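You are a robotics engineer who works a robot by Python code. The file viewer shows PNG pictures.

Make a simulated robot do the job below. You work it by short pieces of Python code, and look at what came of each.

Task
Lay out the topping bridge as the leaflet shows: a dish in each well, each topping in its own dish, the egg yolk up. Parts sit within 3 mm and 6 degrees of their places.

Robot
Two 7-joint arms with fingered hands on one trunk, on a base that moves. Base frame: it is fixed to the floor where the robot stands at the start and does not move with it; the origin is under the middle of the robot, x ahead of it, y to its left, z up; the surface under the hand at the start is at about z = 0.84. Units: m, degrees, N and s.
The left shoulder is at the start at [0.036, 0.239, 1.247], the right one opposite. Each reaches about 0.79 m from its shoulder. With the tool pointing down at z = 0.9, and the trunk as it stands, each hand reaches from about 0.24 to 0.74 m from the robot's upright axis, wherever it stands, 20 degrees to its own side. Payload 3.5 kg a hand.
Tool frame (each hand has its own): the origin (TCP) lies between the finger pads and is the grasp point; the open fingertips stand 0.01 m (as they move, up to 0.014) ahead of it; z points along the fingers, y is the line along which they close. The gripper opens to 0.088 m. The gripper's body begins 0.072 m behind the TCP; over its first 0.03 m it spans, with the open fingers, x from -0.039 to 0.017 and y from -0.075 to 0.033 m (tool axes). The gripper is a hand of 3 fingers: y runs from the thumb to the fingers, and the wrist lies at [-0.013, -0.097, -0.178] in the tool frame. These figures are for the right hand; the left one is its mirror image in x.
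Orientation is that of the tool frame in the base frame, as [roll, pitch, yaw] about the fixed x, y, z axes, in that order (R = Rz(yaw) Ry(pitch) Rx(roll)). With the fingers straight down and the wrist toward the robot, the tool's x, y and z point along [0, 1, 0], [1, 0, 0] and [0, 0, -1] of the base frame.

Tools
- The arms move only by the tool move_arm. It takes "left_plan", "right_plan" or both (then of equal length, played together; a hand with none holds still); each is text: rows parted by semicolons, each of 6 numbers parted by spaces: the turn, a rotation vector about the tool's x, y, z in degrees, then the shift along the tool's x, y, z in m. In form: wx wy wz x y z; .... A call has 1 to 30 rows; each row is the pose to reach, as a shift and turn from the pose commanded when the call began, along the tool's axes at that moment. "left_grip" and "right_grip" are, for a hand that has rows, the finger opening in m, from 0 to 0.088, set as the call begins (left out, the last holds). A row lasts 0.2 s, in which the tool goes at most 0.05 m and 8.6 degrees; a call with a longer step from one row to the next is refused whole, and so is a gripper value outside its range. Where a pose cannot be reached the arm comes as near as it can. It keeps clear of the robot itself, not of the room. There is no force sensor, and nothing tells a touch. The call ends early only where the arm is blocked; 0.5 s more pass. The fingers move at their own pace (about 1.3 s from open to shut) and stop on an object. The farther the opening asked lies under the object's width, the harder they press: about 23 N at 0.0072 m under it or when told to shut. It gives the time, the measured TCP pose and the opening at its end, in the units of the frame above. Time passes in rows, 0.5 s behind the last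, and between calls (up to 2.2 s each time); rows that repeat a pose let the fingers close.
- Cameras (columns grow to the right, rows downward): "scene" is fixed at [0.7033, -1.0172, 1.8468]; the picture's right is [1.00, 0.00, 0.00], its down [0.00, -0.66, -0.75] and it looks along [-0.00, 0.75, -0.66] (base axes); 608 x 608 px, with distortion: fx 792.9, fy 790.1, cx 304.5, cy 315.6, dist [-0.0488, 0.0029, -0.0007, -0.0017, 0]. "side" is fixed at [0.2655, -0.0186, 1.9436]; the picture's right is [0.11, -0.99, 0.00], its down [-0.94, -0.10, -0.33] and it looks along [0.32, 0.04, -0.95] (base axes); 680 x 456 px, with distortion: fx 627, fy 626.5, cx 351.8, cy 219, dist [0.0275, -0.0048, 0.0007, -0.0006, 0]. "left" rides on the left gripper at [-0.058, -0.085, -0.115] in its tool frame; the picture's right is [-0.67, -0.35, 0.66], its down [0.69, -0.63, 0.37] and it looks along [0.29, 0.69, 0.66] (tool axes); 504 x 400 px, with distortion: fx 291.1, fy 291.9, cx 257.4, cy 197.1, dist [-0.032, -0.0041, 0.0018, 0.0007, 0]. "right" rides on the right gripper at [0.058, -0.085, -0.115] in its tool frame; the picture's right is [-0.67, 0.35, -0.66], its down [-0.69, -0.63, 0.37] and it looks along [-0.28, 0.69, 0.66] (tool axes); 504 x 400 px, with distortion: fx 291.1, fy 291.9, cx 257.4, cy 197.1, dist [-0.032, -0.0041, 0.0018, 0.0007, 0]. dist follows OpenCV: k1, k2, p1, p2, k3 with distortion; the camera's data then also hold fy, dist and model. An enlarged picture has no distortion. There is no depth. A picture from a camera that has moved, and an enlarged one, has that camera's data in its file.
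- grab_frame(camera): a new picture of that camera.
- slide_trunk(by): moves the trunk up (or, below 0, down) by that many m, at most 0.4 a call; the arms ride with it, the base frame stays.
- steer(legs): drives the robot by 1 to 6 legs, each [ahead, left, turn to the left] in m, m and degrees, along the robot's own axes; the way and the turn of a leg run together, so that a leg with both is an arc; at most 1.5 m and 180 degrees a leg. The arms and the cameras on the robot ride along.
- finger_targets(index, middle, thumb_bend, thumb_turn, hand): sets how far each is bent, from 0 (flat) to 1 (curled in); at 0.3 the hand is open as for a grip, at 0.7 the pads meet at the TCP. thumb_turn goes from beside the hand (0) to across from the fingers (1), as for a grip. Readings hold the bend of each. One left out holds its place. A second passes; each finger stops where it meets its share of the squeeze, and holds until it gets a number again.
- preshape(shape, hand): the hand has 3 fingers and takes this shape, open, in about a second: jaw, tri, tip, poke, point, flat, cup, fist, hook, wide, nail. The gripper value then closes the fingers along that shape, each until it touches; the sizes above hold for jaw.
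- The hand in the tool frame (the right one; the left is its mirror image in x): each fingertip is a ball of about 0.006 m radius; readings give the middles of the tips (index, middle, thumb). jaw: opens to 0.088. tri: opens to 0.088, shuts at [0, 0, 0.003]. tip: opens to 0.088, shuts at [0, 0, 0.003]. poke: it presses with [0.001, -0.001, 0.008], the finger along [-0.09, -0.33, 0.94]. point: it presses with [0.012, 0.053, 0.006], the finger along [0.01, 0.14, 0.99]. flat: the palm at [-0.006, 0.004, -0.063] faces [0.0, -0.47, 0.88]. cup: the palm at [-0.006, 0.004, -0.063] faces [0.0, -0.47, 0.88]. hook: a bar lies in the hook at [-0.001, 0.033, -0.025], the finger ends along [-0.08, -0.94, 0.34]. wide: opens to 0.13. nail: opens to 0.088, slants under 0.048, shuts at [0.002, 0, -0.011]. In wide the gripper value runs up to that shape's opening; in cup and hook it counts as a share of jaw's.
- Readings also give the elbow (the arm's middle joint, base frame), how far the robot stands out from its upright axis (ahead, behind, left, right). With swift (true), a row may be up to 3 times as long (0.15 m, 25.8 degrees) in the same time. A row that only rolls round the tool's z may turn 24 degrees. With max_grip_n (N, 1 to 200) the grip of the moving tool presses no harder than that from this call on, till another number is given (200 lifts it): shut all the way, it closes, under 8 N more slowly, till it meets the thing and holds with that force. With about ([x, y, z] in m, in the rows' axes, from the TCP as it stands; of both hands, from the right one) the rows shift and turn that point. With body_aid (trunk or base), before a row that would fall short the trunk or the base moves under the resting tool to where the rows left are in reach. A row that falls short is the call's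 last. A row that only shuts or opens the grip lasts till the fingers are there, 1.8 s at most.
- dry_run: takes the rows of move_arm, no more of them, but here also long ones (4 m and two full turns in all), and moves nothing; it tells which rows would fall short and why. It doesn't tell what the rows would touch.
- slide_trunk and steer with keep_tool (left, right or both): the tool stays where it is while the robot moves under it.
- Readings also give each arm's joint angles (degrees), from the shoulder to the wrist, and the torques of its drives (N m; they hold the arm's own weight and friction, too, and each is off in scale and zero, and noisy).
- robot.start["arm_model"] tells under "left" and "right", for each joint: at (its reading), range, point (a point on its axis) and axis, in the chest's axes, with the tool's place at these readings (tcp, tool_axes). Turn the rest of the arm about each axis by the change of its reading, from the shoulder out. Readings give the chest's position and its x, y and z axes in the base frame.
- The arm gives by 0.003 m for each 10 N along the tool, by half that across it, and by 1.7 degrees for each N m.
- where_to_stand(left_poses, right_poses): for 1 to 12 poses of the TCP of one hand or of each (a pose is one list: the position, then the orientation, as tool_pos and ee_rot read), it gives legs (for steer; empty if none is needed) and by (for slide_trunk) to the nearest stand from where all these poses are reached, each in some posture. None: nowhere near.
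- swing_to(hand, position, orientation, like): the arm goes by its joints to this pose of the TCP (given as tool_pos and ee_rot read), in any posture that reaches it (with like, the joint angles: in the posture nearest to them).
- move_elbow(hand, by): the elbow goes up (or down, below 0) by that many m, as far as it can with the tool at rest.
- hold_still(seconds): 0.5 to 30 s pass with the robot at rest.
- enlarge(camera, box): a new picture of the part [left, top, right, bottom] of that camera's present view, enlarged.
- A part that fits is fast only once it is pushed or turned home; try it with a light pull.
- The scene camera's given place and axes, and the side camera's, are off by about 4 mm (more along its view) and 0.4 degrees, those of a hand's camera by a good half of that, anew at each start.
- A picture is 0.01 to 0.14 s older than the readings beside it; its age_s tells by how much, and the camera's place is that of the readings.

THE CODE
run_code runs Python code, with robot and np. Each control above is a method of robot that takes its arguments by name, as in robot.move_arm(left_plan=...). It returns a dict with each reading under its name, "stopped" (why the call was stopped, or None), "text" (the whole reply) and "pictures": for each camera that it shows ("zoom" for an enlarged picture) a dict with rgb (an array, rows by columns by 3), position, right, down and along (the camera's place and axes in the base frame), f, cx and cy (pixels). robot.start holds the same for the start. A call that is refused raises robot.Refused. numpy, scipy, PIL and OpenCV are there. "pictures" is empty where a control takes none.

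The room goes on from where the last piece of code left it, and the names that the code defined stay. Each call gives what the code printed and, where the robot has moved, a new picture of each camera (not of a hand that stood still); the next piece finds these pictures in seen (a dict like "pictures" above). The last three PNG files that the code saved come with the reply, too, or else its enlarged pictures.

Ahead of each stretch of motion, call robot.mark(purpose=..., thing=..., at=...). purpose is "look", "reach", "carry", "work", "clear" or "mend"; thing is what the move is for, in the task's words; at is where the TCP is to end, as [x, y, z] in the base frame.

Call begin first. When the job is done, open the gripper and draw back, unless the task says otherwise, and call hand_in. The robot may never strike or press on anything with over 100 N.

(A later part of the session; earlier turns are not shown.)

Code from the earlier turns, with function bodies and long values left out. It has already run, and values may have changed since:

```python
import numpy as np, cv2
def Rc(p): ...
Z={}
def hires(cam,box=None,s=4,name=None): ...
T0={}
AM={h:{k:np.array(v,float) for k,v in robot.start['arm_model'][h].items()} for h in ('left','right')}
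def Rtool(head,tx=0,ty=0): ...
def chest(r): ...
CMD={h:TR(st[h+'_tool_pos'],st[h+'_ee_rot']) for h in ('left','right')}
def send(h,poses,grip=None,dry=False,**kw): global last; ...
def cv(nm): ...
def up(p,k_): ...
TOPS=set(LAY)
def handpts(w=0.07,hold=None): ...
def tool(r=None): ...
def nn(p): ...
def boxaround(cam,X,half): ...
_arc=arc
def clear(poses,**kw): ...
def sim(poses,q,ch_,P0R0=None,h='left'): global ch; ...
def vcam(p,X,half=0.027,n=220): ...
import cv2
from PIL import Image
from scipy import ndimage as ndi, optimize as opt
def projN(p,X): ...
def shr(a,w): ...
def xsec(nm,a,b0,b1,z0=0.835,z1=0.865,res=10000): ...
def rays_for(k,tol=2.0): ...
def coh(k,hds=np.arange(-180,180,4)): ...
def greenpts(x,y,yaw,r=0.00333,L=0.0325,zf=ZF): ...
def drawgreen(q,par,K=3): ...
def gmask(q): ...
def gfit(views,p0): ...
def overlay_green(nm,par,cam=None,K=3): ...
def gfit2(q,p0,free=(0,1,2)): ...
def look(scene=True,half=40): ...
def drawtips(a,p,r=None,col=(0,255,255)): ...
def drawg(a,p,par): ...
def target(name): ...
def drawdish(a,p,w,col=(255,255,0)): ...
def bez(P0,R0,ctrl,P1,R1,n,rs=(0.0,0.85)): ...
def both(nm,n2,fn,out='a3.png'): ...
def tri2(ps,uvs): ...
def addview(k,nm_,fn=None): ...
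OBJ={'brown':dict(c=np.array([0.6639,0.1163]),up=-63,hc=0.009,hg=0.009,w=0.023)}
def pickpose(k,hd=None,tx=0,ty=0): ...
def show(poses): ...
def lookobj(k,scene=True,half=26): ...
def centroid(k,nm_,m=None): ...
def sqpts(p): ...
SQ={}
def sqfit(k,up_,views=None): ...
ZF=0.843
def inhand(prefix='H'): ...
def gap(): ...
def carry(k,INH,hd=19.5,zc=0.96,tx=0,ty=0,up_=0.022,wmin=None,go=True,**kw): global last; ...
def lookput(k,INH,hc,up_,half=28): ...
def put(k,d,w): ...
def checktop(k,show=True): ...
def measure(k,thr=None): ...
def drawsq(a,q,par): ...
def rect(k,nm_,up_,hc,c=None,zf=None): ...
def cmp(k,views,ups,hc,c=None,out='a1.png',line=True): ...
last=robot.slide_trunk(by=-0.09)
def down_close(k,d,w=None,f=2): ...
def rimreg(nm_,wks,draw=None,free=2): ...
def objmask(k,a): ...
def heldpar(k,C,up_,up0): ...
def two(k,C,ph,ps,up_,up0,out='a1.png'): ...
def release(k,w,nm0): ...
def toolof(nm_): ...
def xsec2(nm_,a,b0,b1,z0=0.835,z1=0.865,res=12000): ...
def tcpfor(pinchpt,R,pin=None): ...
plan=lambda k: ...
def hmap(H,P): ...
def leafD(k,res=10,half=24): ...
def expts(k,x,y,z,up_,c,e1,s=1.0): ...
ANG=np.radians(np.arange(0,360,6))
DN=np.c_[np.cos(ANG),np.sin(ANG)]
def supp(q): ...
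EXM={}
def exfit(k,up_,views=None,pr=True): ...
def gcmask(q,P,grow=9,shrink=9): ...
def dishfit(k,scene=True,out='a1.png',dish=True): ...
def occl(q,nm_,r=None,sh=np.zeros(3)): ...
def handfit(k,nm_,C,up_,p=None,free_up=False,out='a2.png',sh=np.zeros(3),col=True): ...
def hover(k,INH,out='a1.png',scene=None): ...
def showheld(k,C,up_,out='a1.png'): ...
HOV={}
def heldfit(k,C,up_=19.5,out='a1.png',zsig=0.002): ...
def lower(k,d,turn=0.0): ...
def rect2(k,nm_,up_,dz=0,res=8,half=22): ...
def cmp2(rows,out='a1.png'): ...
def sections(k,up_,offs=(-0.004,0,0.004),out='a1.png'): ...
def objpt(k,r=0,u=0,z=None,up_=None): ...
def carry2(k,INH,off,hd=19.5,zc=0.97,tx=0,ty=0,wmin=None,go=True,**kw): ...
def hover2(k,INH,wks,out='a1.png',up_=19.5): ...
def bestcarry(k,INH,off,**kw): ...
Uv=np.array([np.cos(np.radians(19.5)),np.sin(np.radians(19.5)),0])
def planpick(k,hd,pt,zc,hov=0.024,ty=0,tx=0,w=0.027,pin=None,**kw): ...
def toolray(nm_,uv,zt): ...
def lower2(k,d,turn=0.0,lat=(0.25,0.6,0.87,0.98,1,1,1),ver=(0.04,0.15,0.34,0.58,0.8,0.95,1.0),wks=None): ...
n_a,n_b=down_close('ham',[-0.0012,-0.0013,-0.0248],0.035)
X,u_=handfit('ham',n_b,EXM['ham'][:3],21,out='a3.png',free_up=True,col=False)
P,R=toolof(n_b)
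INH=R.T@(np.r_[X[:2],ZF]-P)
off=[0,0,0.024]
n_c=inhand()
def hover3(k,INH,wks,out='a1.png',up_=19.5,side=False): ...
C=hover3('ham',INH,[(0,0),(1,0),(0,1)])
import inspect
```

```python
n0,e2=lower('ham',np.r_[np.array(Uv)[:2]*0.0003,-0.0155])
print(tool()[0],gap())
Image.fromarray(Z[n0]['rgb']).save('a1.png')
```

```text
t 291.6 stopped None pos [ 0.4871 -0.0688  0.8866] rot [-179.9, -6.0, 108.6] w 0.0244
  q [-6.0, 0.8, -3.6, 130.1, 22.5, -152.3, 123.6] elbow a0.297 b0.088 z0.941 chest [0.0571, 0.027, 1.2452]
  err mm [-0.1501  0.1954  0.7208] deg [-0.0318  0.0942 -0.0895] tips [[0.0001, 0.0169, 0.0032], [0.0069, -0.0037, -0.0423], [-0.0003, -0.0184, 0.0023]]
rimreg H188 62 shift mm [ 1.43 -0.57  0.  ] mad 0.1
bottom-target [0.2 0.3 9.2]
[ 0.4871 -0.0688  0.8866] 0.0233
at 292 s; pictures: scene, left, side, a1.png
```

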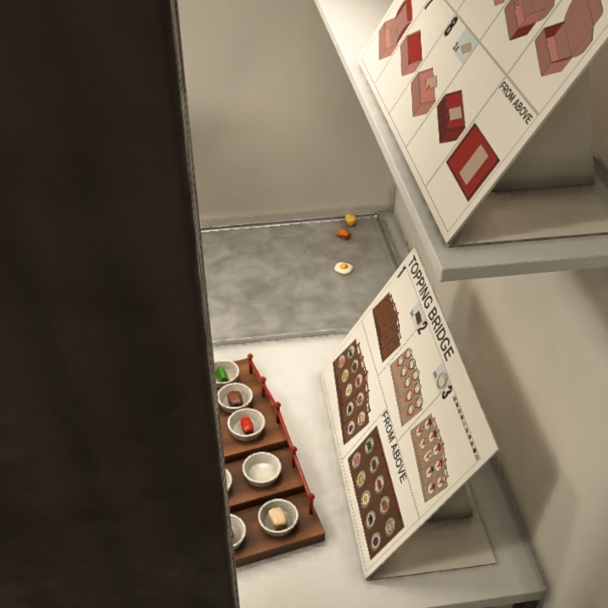

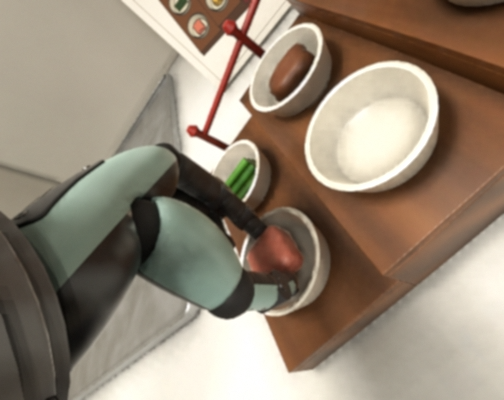

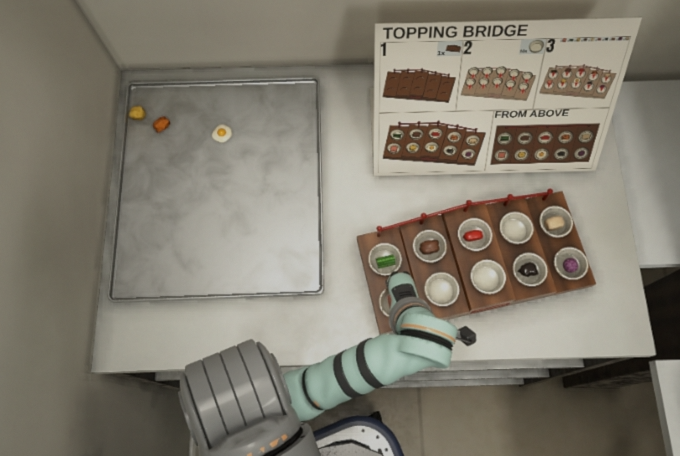

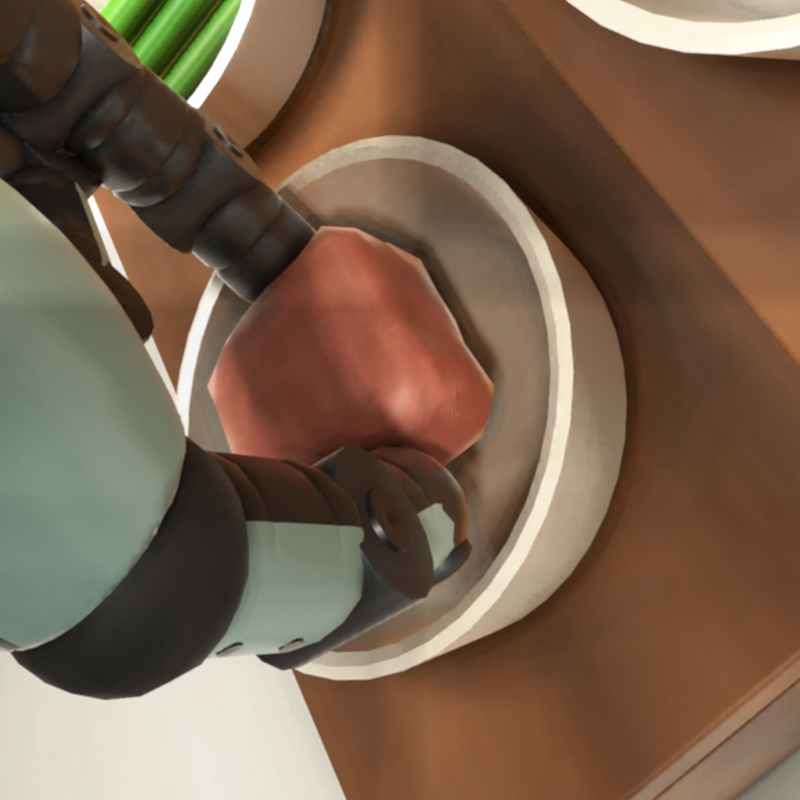

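```python
r_=release('ham',0.029,n0)
```

```text
t 292.5 stopped None pos [ 0.487  -0.0689  0.887 ] rot [-179.9, -6.0, 108.5] w 0.027
  q [-6.0, 0.8, -3.6, 130.2, 22.5, -152.4, 123.6] elbow a0.299 b0.084 z0.945 chest [0.057, 0.027, 1.2452]
  err mm [-0.2501  0.0954  1.1208] deg [-0.0317  0.0943 -0.1895] tips [[-0.0001, 0.0184, 0.0028], [0.0069, -0.0037, -0.0423], [0.0016, -0.0206, 0.0025]]
gap 0.027
H188 H189 sc190
at 293 s; pictures: scene, side, a1.png, a2.png
```

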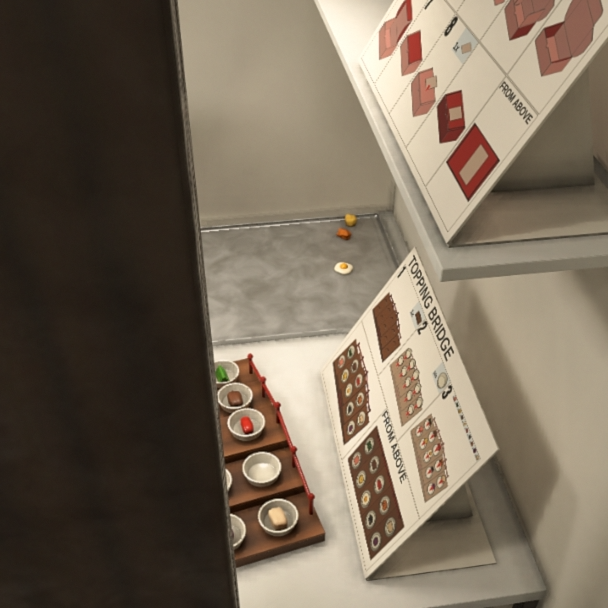

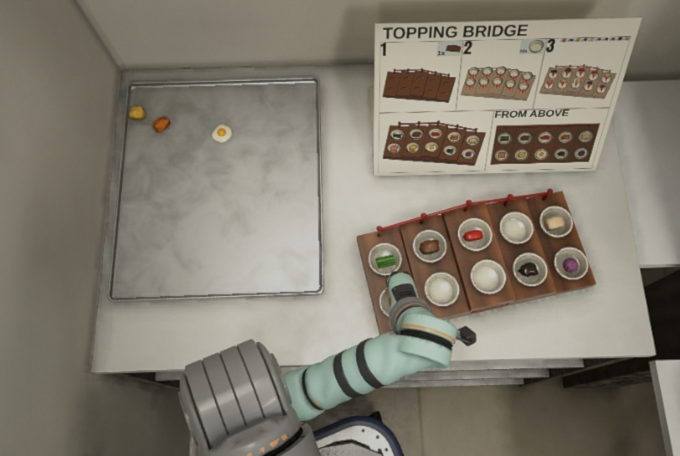

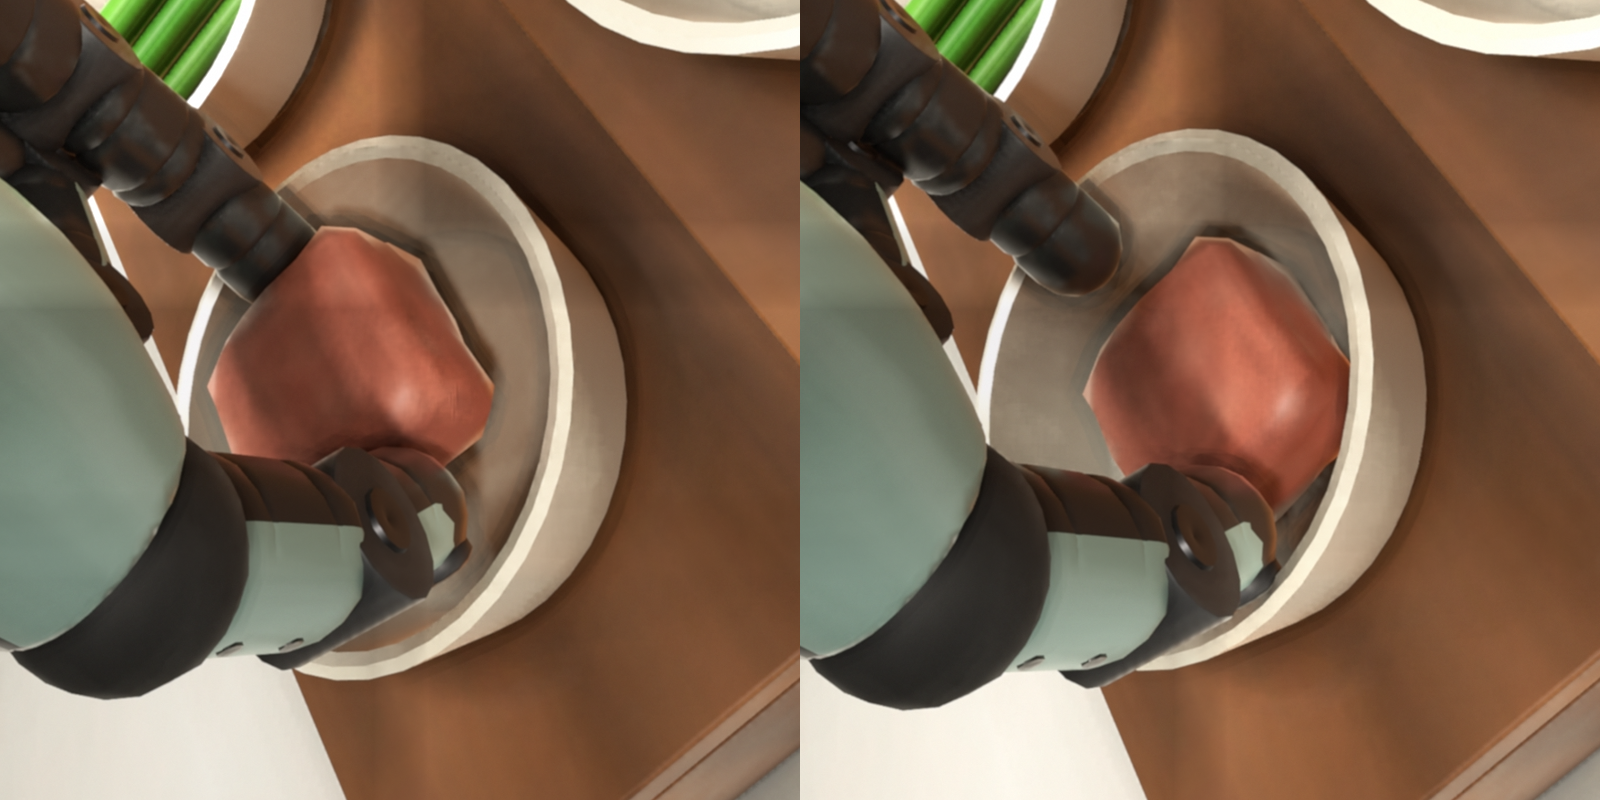

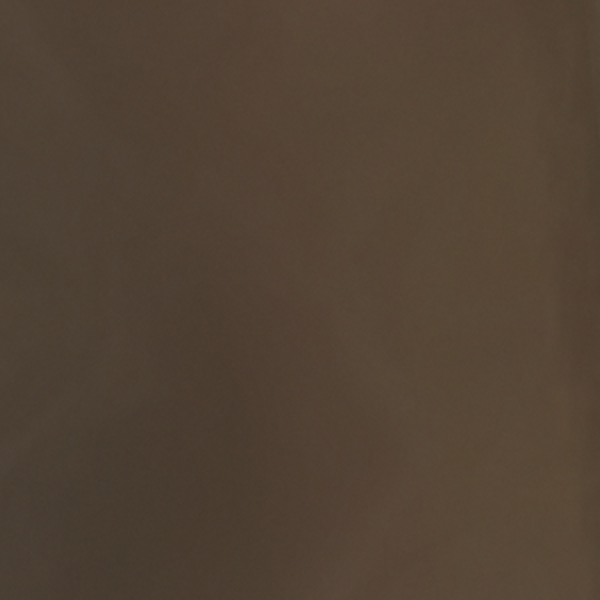

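```python
k='orange'; print(EXM[k], SQ.get(k), OBJ.get(k))
C=np.array(EXM[k][:3]); o=[]
for cam,pf in (('side','cs'),('scene','sc')):
    n=nn(pf); hires(cam,boxaround(cam,C,20),6,n); q=up(vcam(cv(n),C),3); a=q['rgb'].copy(); m=EXM[k]
    cv2.polylines(a,[cv2.convexHull(np.round(projN(q,expts(k,*m[:7]))*8).astype(np.int32))],True,(0,255,255),1,cv2.LINE_AA,3); o.append(a); print(n)
Image.fromarray(np.hstack(o)).save('a1.png')
```

```text
[ 0.7857  0.4141  0.8501 50.3434  0.0089  0.6238  0.9694] [ 0.7854  0.4142  0.8501 -0.6629  0.0165  0.0106  0.0081  0.4148  0.6723] None
cs191
sc192
at 293 s; pictures: a1.png
```

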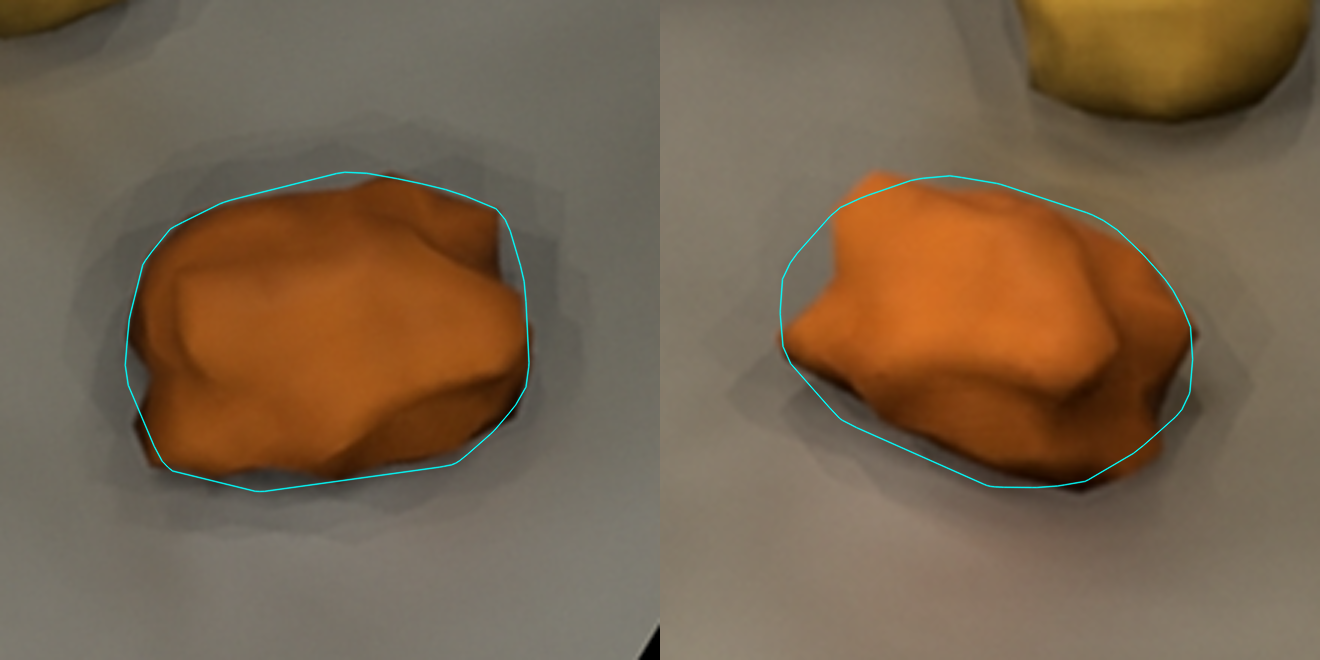

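```python
cmp2([('orange',50,['cs191','sc192']),('orange',-130,['cs191','sc192'])],'a2.png')
OBJ['orange']=dict(c=np.array(EXM['orange'][:2]),up=50.3,hc=0.007,hg=0.008,w=0.022)
pt=objpt('orange',0,0,0.8515)
for ty in (0,8,14):
    print('ty',ty); poses,Pk,Rk,q1=planpick('orange',50,pt,0.95,hov=0.028,ty=ty,w=0.03)
```

```text
ty 0
bulge None 20 [('yellow', -0.0065, 20.0), ('orange', -0.0039, 20.0), ('table', 0.003, 20.0), ('W00', 0.0047, 0.0), ('W01', 0.0194, 0.0), ('bridge', 0.0227, 0.0)]
q -22 44 56 61 37 -74 73 | E a0.47 b0.24 z1.06 | zmin 0.942 bmax 0.252 err 0.0000 margin 3(j6) rows 21
ty 8
bulge None 20 [('yellow', -0.0048, 20.0), ('orange', -0.0039, 20.0), ('table', 0.0028, 20.0), ('W00', 0.0047, 0.0), ('W01', 0.0194, 0.0), ('bridge', 0.0227, 0.0)]
q -20 47 51 56 36 -79 75 | E a0.49 b0.23 z1.07 | zmin 0.942 bmax 0.242 err 0.0005 margin 2(j6) rows 21
ty 14
bulge None 20 [('orange', -0.0038, 20.0), ('yellow', -0.0037, 20.0), ('table', 0.0022, 20.0), ('W00', 0.0047, 0.0), ('W01', 0.0194, 0.0), ('bridge', 0.0227, 0.0)]
q -17 50 47 52 34 -83 75 | E a0.50 b0.22 z1.08 | zmin 0.942 bmax 0.232 err 0.0010 margin 2(j6) rows 21
at 293 s; pictures: a2.png
```

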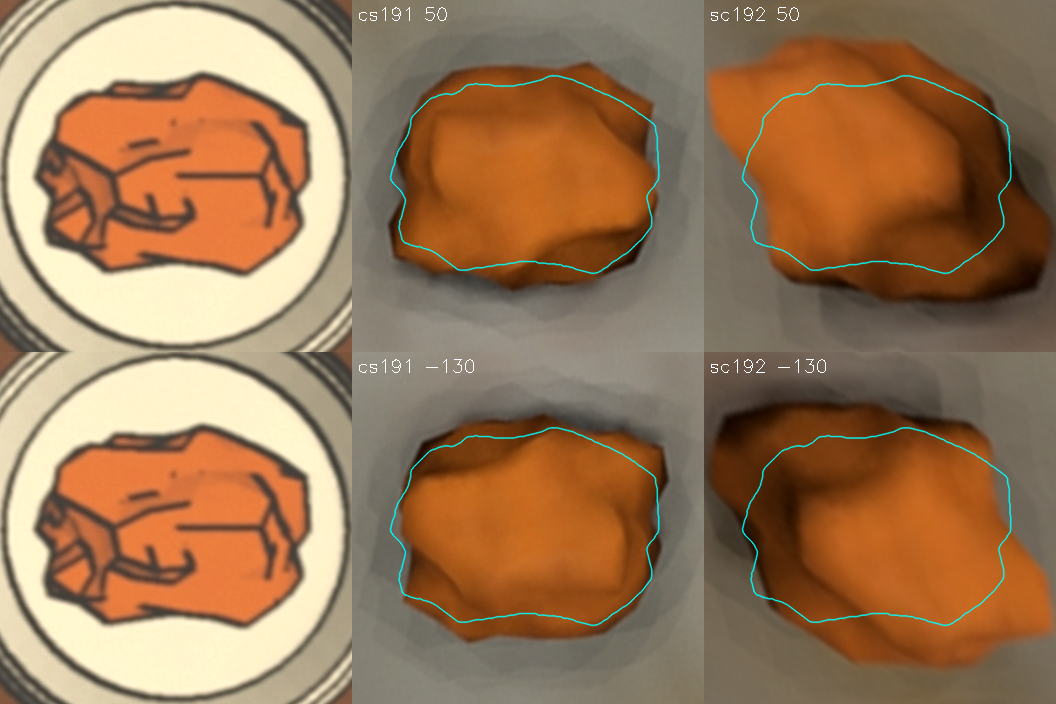

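```python
print(AM['left']['range'])
poses,Pk,Rk,q1=planpick('orange',50,pt,0.95,hov=0.028,ty=0,w=0.03)
INHo=np.array([0.0002,-0.0008,0.013])
for ty in (0,-8,8):
  for tx in (0,):
    Rp=Rtool(-160.5,tx,ty); Ph=target('orange')-Rp@INHo+np.array([0,0,0.03])
    for bg in (None,-0.04,-0.08):
        ps=_arc(Pk+np.array([0,0,0.012]),Rk,Ph,Rp,0.975,a=0.15,b=0.05,rmin=0.3,bulge=bg,dh=-210.5)
        ps2=ps+[(Ph-np.array([0,0,0.024]),Rp)]
        print(ty,bg,len(ps),clear(ps2,w=0.024,q=q1)); print('   ',sim(ps2,q1,chest(last),(Pk,Rk))[1])
```

```text
[[ -66.  170.]
 [ -23.  147.]
 [-147.  147.]
 [   2.  144.]
 [-164.  164.]
 [-164.  164.]
 [-172.  172.]]
bulge None 20 [('yellow', -0.0065, 20.0), ('orange', -0.0039, 20.0), ('table', 0.003, 20.0), ('W00', 0.0047, 0.0), ('W01', 0.0194, 0.0), ('bridge', 0.0227, 0.0)]
q -22 44 56 61 37 -74 73 | E a0.47 b0.24 z1.06 | zmin 0.942 bmax 0.252 err 0.0000 margin 3(j6) rows 21
0 None 33 [('W31', -0.0061, 33.0), ('orange', 0.003, 0.0), ('post', 0.0032, 28.0), ('rail', 0.0088, 28.7), ('yellow', 0.0095, 0.0), ('bridge', 0.0119, 33.0), ('W30', 0.0148, 33.0), ('W21', 0.0207, 29.0), ('table', 0.022, 0.0)]
    q 52 37 -9 31 114 -123 -68 | E a0.52 b-0.12 z1.12 | zmin 1.066 bmax 0.268 err 0.0000 margin 30(j4) rows 34
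0 -0.04 33 [('W31', -0.0061, 33.0), ('leaflet', -0.0054, 17.0), ('orange', 0.003, 0.0), ('yellow', 0.0095, 0.0), ('rail', 0.0116, 29.3), ('bridge', 0.0119, 33.0), ('post', 0.0129, 30.0), ('W30', 0.0148, 33.0), ('table', 0.022, 0.0)]
    q 52 36 -5 31 111 -125 -67 | E a0.51 b-0.12 z1.12 | zmin 1.066 bmax 0.256 err 0.0000 margin 30(j4) rows 34
0 -0.08 33 [('W31', -0.0061, 33.0), ('orange', 0.003, 0.0), ('post', 0.0078, 26.3), ('yellow', 0.0095, 0.0), ('rail', 0.0106, 29.0), ('bridge', 0.0119, 33.0), ('W30', 0.0148, 33.0), ('table', 0.022, 0.0), ('W21', 0.0252, 29.0), ('leaflet', 0.0275, 16.7)]
    q 52 36 -7 31 113 -124 -67 | E a0.51 b-0.12 z1.12 | zmin 1.066 bmax 0.260 err 0.0000 margin 30(j4) rows 34
-8 None 35 [('W31', -0.0065, 35.0), ('orange', 0.0028, 0.0), ('post', 0.0032, 29.7), ('rail', 0.009, 30.3), ('yellow', 0.0094, 0.0), ('bridge', 0.0111, 35.0), ('W30', 0.0146, 35.0), ('W21', 0.0217, 31.0), ('table', 0.0218, 0.0)]
    q 67 33 -4 4 97 -122 -78 | E a0.49 b-0.17 z1.19 | zmin 1.066 bmax 0.269 err 0.0131 margin 2(j4) rows 36
-8 -0.04 35 [('W31', -0.0065, 35.0), ('leaflet', -0.0063, 17.7), ('orange', 0.0028, 0.0), ('yellow', 0.0094, 0.0), ('bridge', 0.0111, 35.0), ('rail', 0.0119, 31.3), ('post', 0.0123, 32.0), ('W30', 0.0146, 35.0), ('table', 0.0218, 0.0)]
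    q 67 33 0 4 93 -121 -79 | E a0.50 b-0.17 z1.19 | zmin 1.066 bmax 0.256 err 0.0133 margin 2(j4) rows 36
-8 -0.08 35 [('W31', -0.0065, 35.0), ('orange', 0.0028, 0.0), ('post', 0.0089, 28.0), ('yellow', 0.0094, 0.0), ('rail', 0.0109, 31.0), ('bridge', 0.0111, 35.0), ('W30', 0.0146, 35.0), ('table', 0.0218, 0.0), ('leaflet', 0.0262, 17.7), ('W21', 0.0264, 30.7)]
    q 67 33 -2 4 95 -122 -78 | E a0.49 b-0.17 z1.19 | zmin 1.066 bmax 0.261 err 0.0132 margin 2(j4) rows 36
8 None 35 [('W31', -0.0064, 35.0), ('post', 0.0021, 29.7), ('orange', 0.0028, 0.0), ('rail', 0.0085, 30.3), ('yellow', 0.0094, 0.0), ('bridge', 0.0116, 35.0), ('W30', 0.015, 35.0), ('W21', 0.0196, 31.0), ('table', 0.0218, 0.0)]
    q 42 39 -6 47 115 -118 -69 | E a0.52 b-0.08 z1.09 | zmin 1.066 bmax 0.268 err 0.0000 margin 33(j4) rows 36
8 -0.04 35 [('W31', -0.0064, 35.0), ('leaflet', -0.0046, 18.0), ('orange', 0.0028, 0.0), ('yellow', 0.0094, 0.0), ('rail', 0.0113, 31.3), ('bridge', 0.0116, 35.0), ('post', 0.0136, 32.0), ('W30', 0.015, 35.0), ('table', 0.0218, 0.0), ('W21', 0.0299, 31.0)]
    q 42 38 -3 47 113 -120 -68 | E a0.52 b-0.08 z1.09 | zmin 1.066 bmax 0.255 err 0.0000 margin 40(j1) rows 36
8 -0.08 35 [('W31', -0.0064, 35.0), ('orange', 0.0028, 0.0), ('post', 0.0069, 28.0), ('yellow', 0.0094, 0.0), ('rail', 0.0103, 31.0), ('bridge', 0.0116, 35.0), ('W30', 0.015, 35.0), ('table', 0.0218, 0.0), ('W21', 0.0239, 30.7), ('leaflet', 0.029, 17.7)]
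    q 42 39 -5 47 114 -119 -68 | E a0.52 b-0.08 z1.09 | zmin 1.066 bmax 0.260 err 0.0000 margin 38(j1) rows 36
at 293 s; pictures: none, as the robot has not moved
```

```python
print(T0['yellow'],EXM['yellow'],T0['orange'],T0['egg'],TOPS)
for k_ in ('yellow','orange','egg'): T0[k_]=np.array(EXM[k_][:3])
Y=expts('yellow',*EXM['yellow'][:7])
for w in (0.028,0.032):
    hp,hr=handpts(w,None); X=Pk+hp@Rk.T
    d=np.linalg.norm(X[:,None]-Y[None],axis=2).min(1)-hr; i=d.argmin(); print(w,d.min(),hp[i],hr[i])
poses,Pk,Rk,q1=planpick('orange',50,pt,0.95,hov=0.028,ty=0,w=0.03); print(Pk)
```

```text
[0.8026 0.4634 0.8536] [   0.8016    0.4632    0.8536 -173.5876    0.0115    0.6337    0.9755] [0.7855 0.4141 0.85  ] [0.781  0.2953 0.8471] {'egg', 'yellow', 'orange'}
0.028 -0.0028643767416231193 [ 0.013  0.033 -0.006] 0.0065
0.032 -0.0038179669298882162 [ 0.013  0.035 -0.006] 0.0065
bulge None 20 [('yellow', -0.0065, 20.0), ('orange', -0.0038, 19.7), ('table', 0.003, 20.0), ('W00', 0.0047, 0.0), ('W01', 0.0194, 0.0), ('bridge', 0.0227, 0.0)]
q -22 44 56 61 37 -74 73 | E a0.47 b0.24 z1.06 | zmin 0.942 bmax 0.252 err 0.0000 margin 3(j6) rows 21
[0.7863 0.4145 0.856 ]
at 293 s; pictures: none, as the robot has not moved
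```

```python
def handpts(w=0.07,hold=None):
    y=w/2+0.006
    P=[([0,y,0.005],.006),([0,-y,0.0045],.0065),([-0.002,y+.005,-0.008],.007),([0,-y-.004,-0.01],.008),
       ([-0.004,y*.5+.024,-0.027],.009),([0.008,0.02,-0.04],.012),([0,-y*.5-0.019,-0.04],.012),([0,0.02,-0.07],.025),([0,-0.03,-0.07],.025),([0.005,-0.04,-0.115],.045),([0.013,-0.075,-0.15],.05),([0.013,-0.097,-0.178],.06),([-0.062,-0.092,-0.122],.022)]
    if hold=='top': P+=[([0.008*i,0,0.004],.011) for i in(-1,0,1)]
    return np.array([p for p,_ in P]),np.array([r for _,r in P])
poses,Pk,Rk,q1=planpick('orange',50.3,pt,0.95,hov=0.028,ty=0,w=0.03)
robot.mark(purpose='reach',thing='orange topping',at=[float(x) for x in Pk])
send('left',poses)
nm=nn('H'); hires('left',[215,185,365,335],6,nm); print(nm)
X,u_=handfit('orange',nm,np.array(EXM['orange'][:3]),50.3,col=False)
Image.fromarray(Z[nm]['rgb']).save('a3.png')
dishfit('ham')
```

```text
bulge None 20 [('orange', -0.0043, 19.7), ('table', 0.002, 20.0), ('W00', 0.0037, 0.0), ('yellow', 0.0052, 20.0), ('W01', 0.0214, 0.0), ('bridge', 0.0217, 0.0)]
q -22 44 55 60 37 -74 74 | E a0.47 b0.24 z1.06 | zmin 0.942 bmax 0.252 err 0.0000 margin 3(j6) rows 21
t 297.4 stopped None pos [0.787  0.4141 0.8829] rot [180.0, 0.2, 140.4] w 0.0287
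  q [-22.5, 42.9, 61.8, 66.9, 38.0, -82.1, 73.3] elbow a0.470 b0.242 z1.060 chest [0.0581, 0.0291, 1.2448]
  err mm [ 0.6629 -0.4529 -1.1   ] deg [-0.1276 -0.154   0.1   ] tips [[-0.0004, 0.0203, 0.0045], [0.0063, -0.0036, -0.0404], [0.0016, -0.0206, 0.0025]]
H193
orange H193 at [0.786  0.4142 0.8501] up 50.3 in tool [-0.1 -1.9 33. ] n 43 rms 1.2
dish (0, 0) side: off mm [0.913  0.8461] R 0.02896 72
ham from dish [-0.4 -2.4] from well [ 0.5 -1.5] turn 0.9 rms 1.3
at 297 s; pictures: scene, left, side, a2.png, a3.png, a1.png
```

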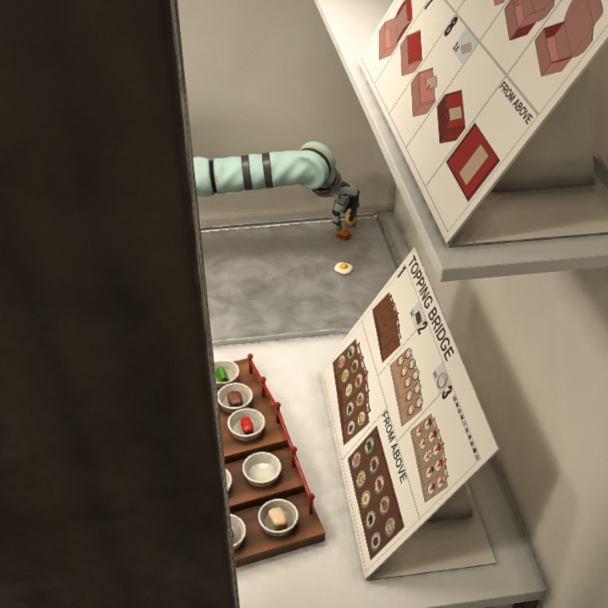

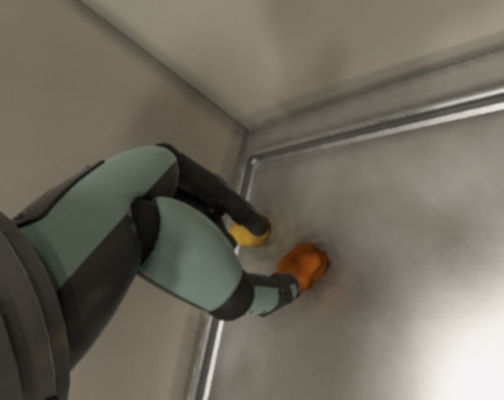

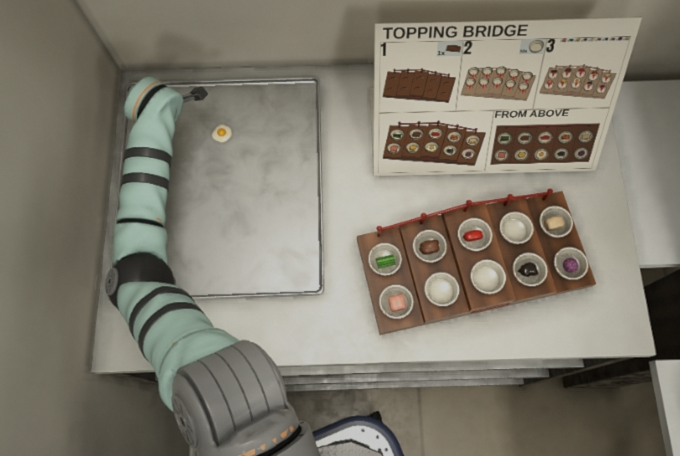

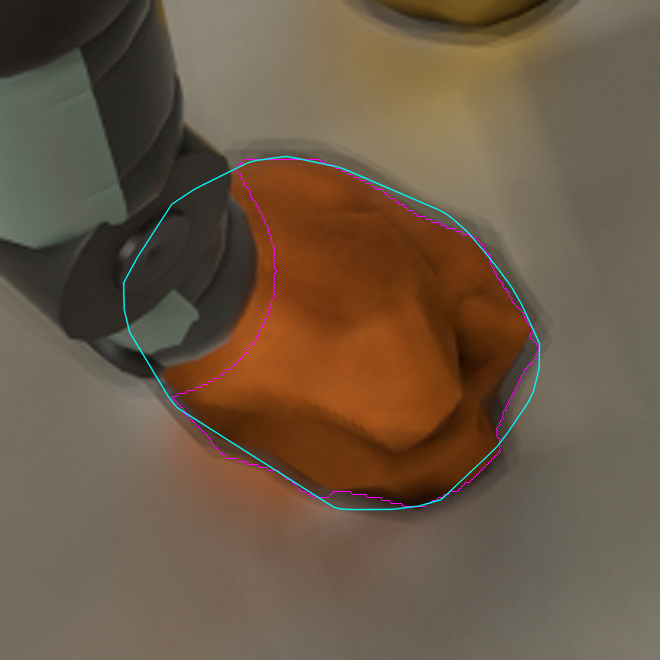

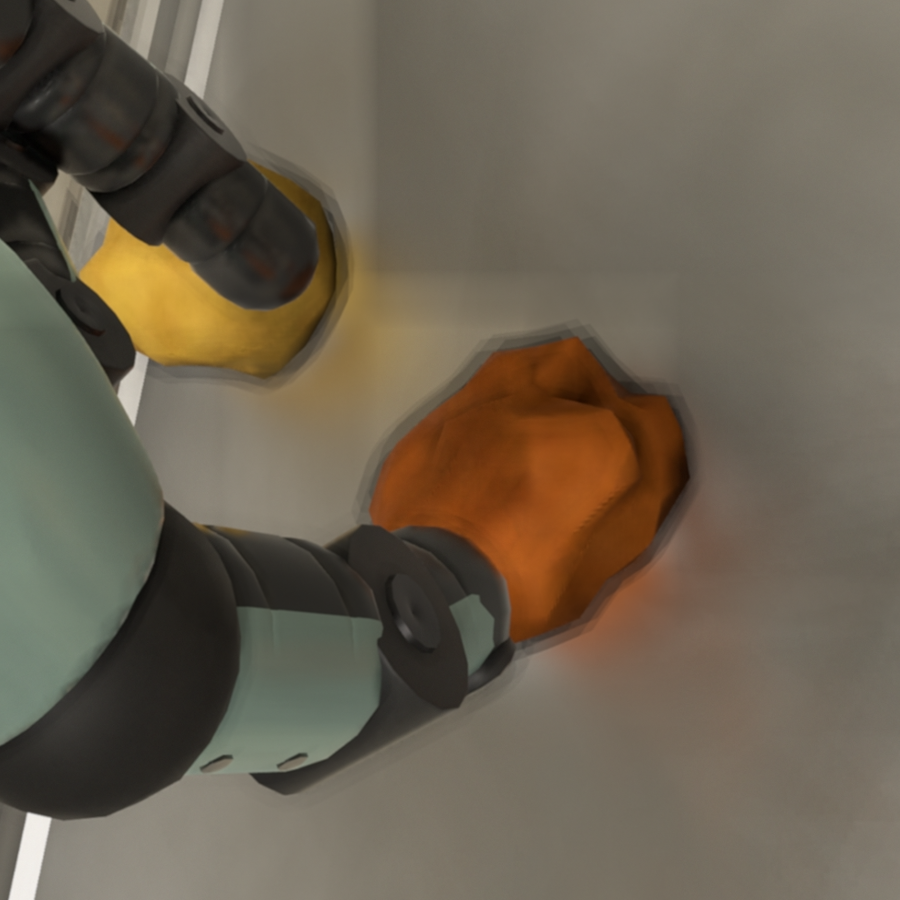

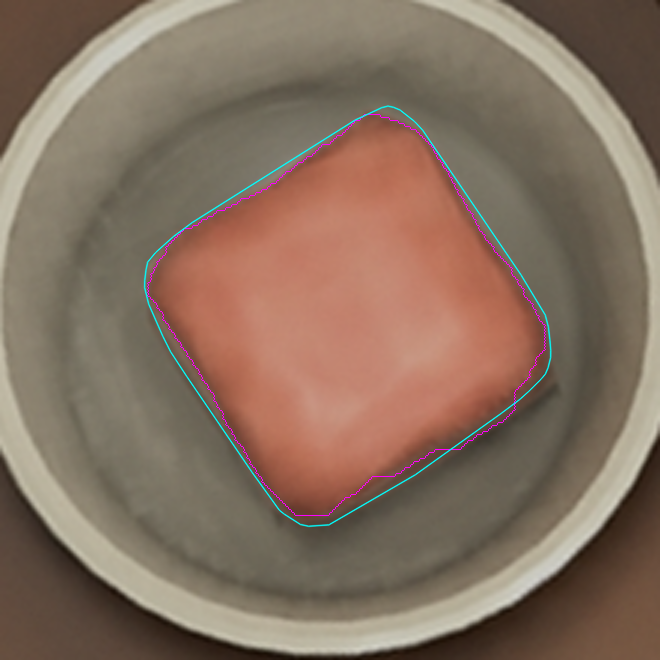

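```python
L=np.clip(leafD('orange',14,22)*1.3,0,255).astype(np.uint8)
a=[L]+[rect2('orange',v,-129.7,dz=dz,res=14) for v,dz in (('H193',0.0),('cs191',0.0))]
b=[L]+[rect2('orange',v,-129.7,dz=dz,res=14) for v,dz in (('H193',0.007),('cs191',0.007))]
Image.fromarray(np.vstack([np.hstack(a),np.hstack(b)])).save('a1.png')
```

```text
at 297 s; pictures: a1.png
```

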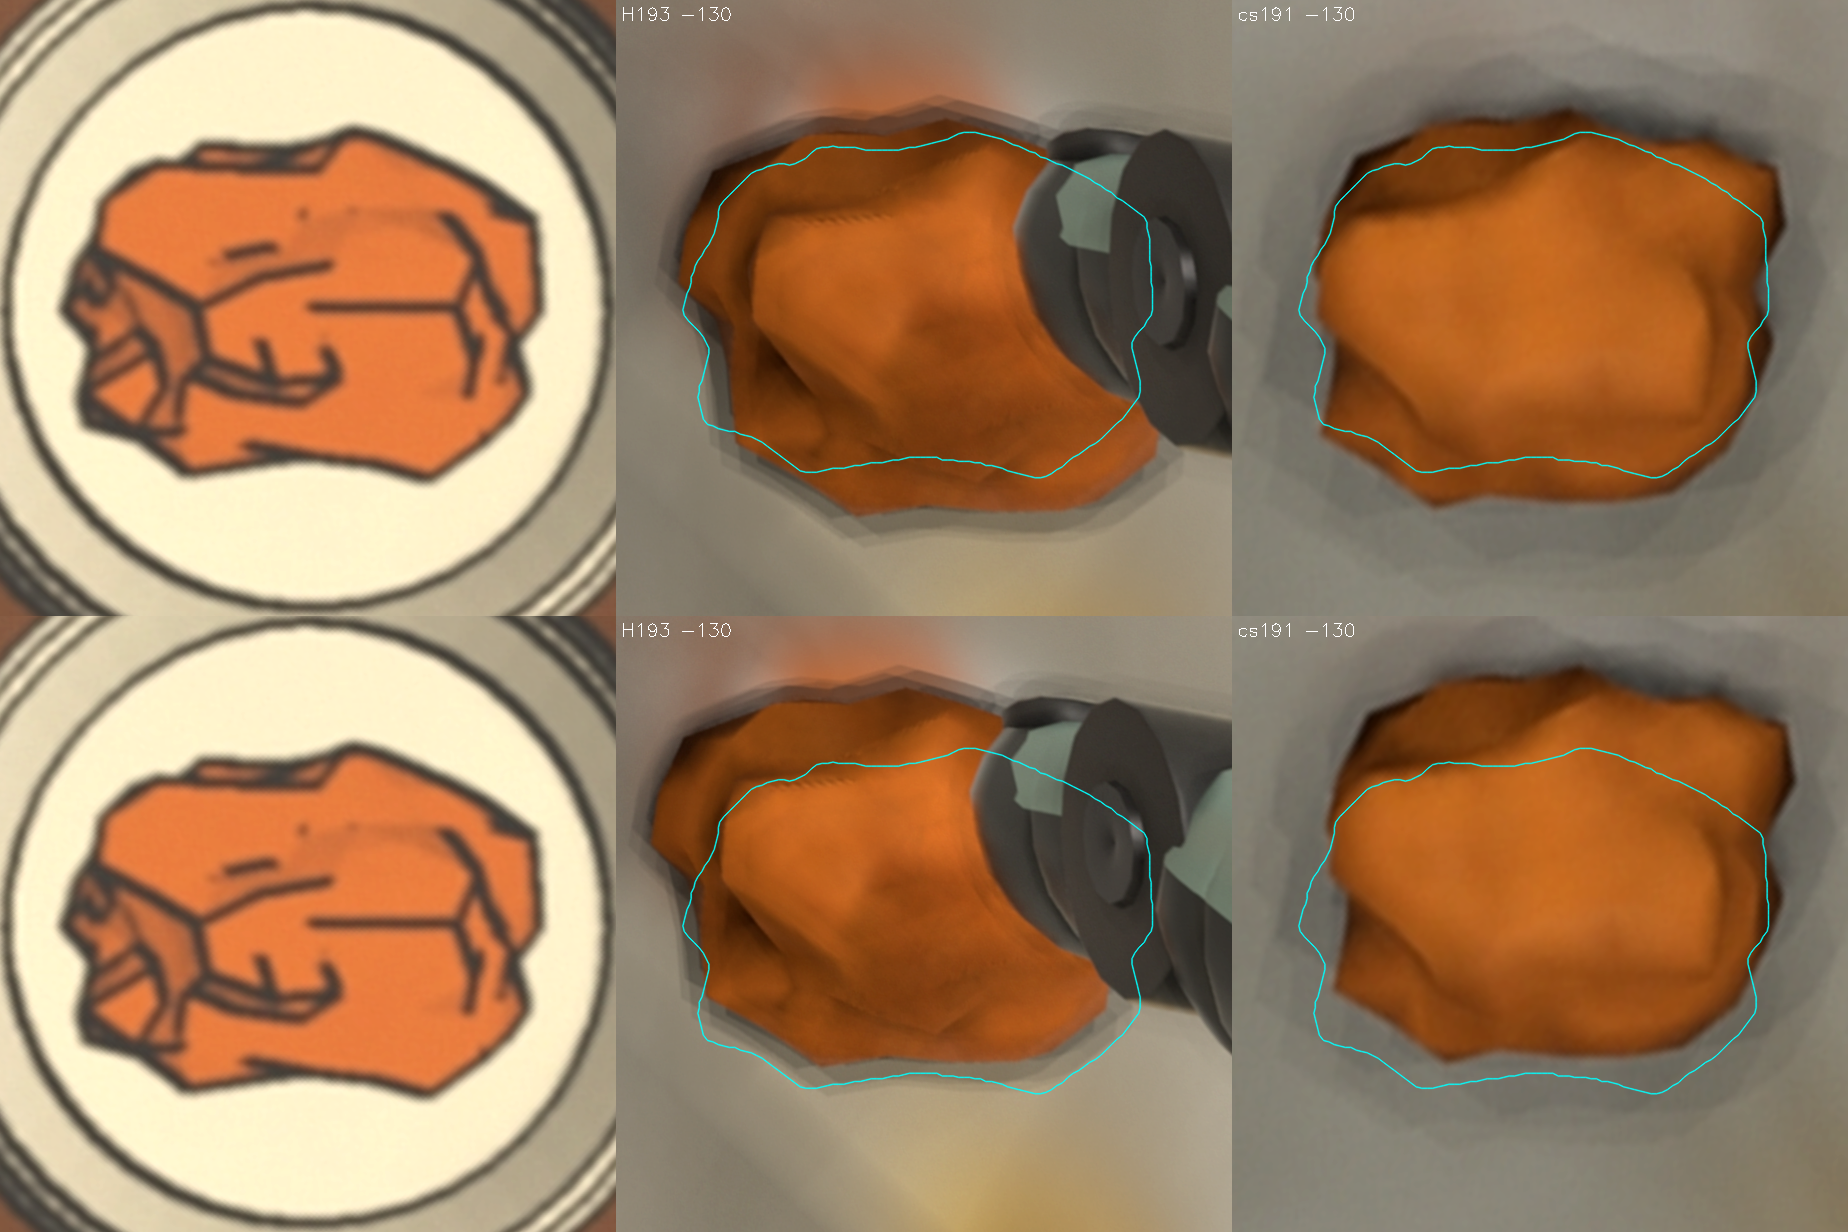

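```python
k='orange'; m0=EXM[k].copy(); C=np.array(m0[:3])
qs=[vcam(cv(n),C) for n in ('cs191','sc192','H193')]; oc=occl(qs[2],'H193')
mk=lambda x:expts(k,x[0],x[1],x[2],x[3],x[4],x[5],x[6])
x=np.r_[m0[:3],m0[3]-180,m0[4:7],0,0]
Ws=[];Ss=[]
for i,q in enumerate(qs):
    q['mask']=gcmask(q,mk(x)); uv=projN(q,mk(x)); ext=uv[np.argmax(uv@DN.T,0)]; W=np.ones(len(ANG))
    if i==2: q['mask']*=(1-oc); W=1.0-ndi.map_coordinates(ndi.binary_dilation(oc,iterations=3).astype(float),[ext[:,1],ext[:,0]],order=0)
    Ws.append(W); Ss.append(supp(q))
def res(x):
    return np.concatenate([((projN(q,mk(x)+(np.r_[x[7:9],0] if i==2 else 0))@DN.T).max(0)-s)*w for i,(q,s,w) in enumerate(zip(qs,Ss,Ws))])
for u0 in (-130,50):
    x0=x.copy(); x0[3]=u0
    r=opt.least_squares(res,x0,loss='soft_l1',f_scale=1.5,x_scale=[1e-3,1e-3,1e-3,3,1e-3,.1,.05,1e-3,1e-3]); print(np.round(r.x,4),np.std(r.fun))
    if u0==-130: xo=r.x
P,R=toolof('H193'); print('in tool',R.T@(xo[:3]+np.r_[xo[7:9],0]-P)*1000)
```

```text
[   0.7849    0.4141    0.8498 -128.3863    0.0088    0.5717    0.9782    0.0002    0.0002] 2.3529394449557848
[ 0.7857  0.4142  0.8499 50.9719  0.0083  0.5427  0.9798  0.      0.0002] 2.169002290322964
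in tool [ 0.676  -2.3921 33.2382]
at 297 s; pictures: none, as the robot has not moved
```

```python
def rectpt(k,uv,up_,res=14,half=22,dz=0):
    n=int(2*half*res); rr=(uv[0]-n/2)/res/1000; uu=-(uv[1]-n/2)/res/1000; aa=np.radians(up_)
    return EXM[k][:3]+np.array([0,0,dz])+uu*np.array([np.cos(aa),np.sin(aa),0])+rr*np.array([np.sin(aa),-np.cos(aa),0])
Lf={'A':(352,132),'B':(533,217),'C':(430,478),'D':(190,472),'E':(83,424),'F':(65,310),'G':(101,235),'H':(155,167)}
obs={'cs191':{'A':(335,110),'B':(545,170),'C':(440,490),'D':(205,505),'E':(90,433),'H':(135,214),'G':(88,275)},
     'H193':{'A':(329,122),'C':(454,508),'D':(244,515),'E':(122,440),'F':(64,280),'H':(158,217),'G':(138,300)}}
keys=list(Lf)
def resb(x):
    o=[]; a=np.radians(x[2]); u=np.array([np.cos(a),np.sin(a)]); r_=np.array([np.sin(a),-np.cos(a)])
    for n,d in obs.items():
        c=cv(n)['position']
        for f,uv in d.items():
            z=x[4+keys.index(f)]; X=rectpt('orange',uv,-129.7); X=c+(X-c)*(z-c[2])/(X[2]-c[2])
            l=(np.array(Lf[f])-308)/14/1000*x[3]; o+=list((X[:2]-(x[:2]+l[0]*r_-l[1]*u))*1000)
    return np.r_[o,(x[4:]-0.851)*60,(x[3]-0.975)*60]
r=opt.least_squares(resb,np.r_[EXM['orange'][:2],-130,0.975,[0.851]*8],x_scale=np.r_[1e-3,1e-3,2,.02,[1e-3]*8]); print(np.round(r.x,4),np.round(r.fun,1))
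```

```text
[   0.7852    0.4138 -125.4271    0.9739    0.8486    0.8467    0.8542    0.855     0.8514    0.8455    0.8556    0.8547] [ 0.3 -0.6 -0.8  0.9 -0.3  0.1 -0.5 -0.1  0.1 -0.8  0.5 -0.4 -0.4 -1.2  0.5  0.1  1.4  0.1 -0.5  0.5 -0.9  0.6 -0.6  0.1  1.2 -0.3  0.1  1.  -0.1 -0.3  0.2
  0.2  0.  -0.3  0.3  0.2 -0.1]
at 297 s; pictures: none, as the robot has not moved
```

```python
EXM['orange']=np.r_[0.7851,0.4140,0.8498,-127.0,0.0087,0.57,0.976]
P,R=toolof('H193'); Rk=Rtool(52.0); ptk=objpt('orange',-0.0007,0,0.8508)+np.array([0.0002,0.0002,0])
Pk=tcpfor(ptk,Rk,np.array([0.0002,-0.0005,0.0045])); P0,R0=CMD['left']; print('P',P,'cmd',P0,'Pk',Pk)
d=Pk-P; d[2]=0.8556-P0[2]+0.0003; print(d)
ps=[]
for s in (0.3,0.7,0.93,1.0):
    u=min(1,s*1.6); ps.append((P0+np.r_[d[:2]*u,d[2]*s],Rtool(50.3+1.7*u)))
send('left',ps,grip=0.032)
n_a=inhand(); print(n_a, gap())
X,u_=handfit('orange',n_a,np.array(EXM['orange'][:3]),-127,col=False)
n2=nn('sc'); hires('scene',boxaround('scene',EXM['orange'][:3],22),6,n2); Image.fromarray(up(vcam(cv(n2),EXM['orange'][:3]),3)['rgb']).save('a1.png'); Image.fromarray(Z[n_a]['rgb']).save('a3.png')
```

```text
P [0.7871 0.4157 0.8831] cmd [0.7863 0.4146 0.884 ] Pk [0.7863 0.414  0.8553]
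[-0.0008 -0.0017 -0.0281]
t 298.6 stopped None pos [0.7853 0.4132 0.8572] rot [180.0, 0.0, 141.8] w 0.0317
  q [-20.7, 42.2, 59.7, 63.1, 34.6, -78.1, 74.2] elbow a0.471 b0.232 z1.053 chest [0.0581, 0.0291, 1.2448]
  err mm [-0.2636  0.3474  1.3   ] deg [ 0.  -0.  -0.2] tips [[0.0004, 0.0218, 0.0036], [0.0063, -0.0036, -0.0404], [0.0009, -0.0238, 0.0018]]
H196 0.0336
orange H196 at [0.7844 0.4134 0.8498] up -127.0 in tool [1.5 0.3 7.1] n 40 rms 1.5
at 299 s; pictures: scene, left, side, a2.png, a1.png, a3.png
```

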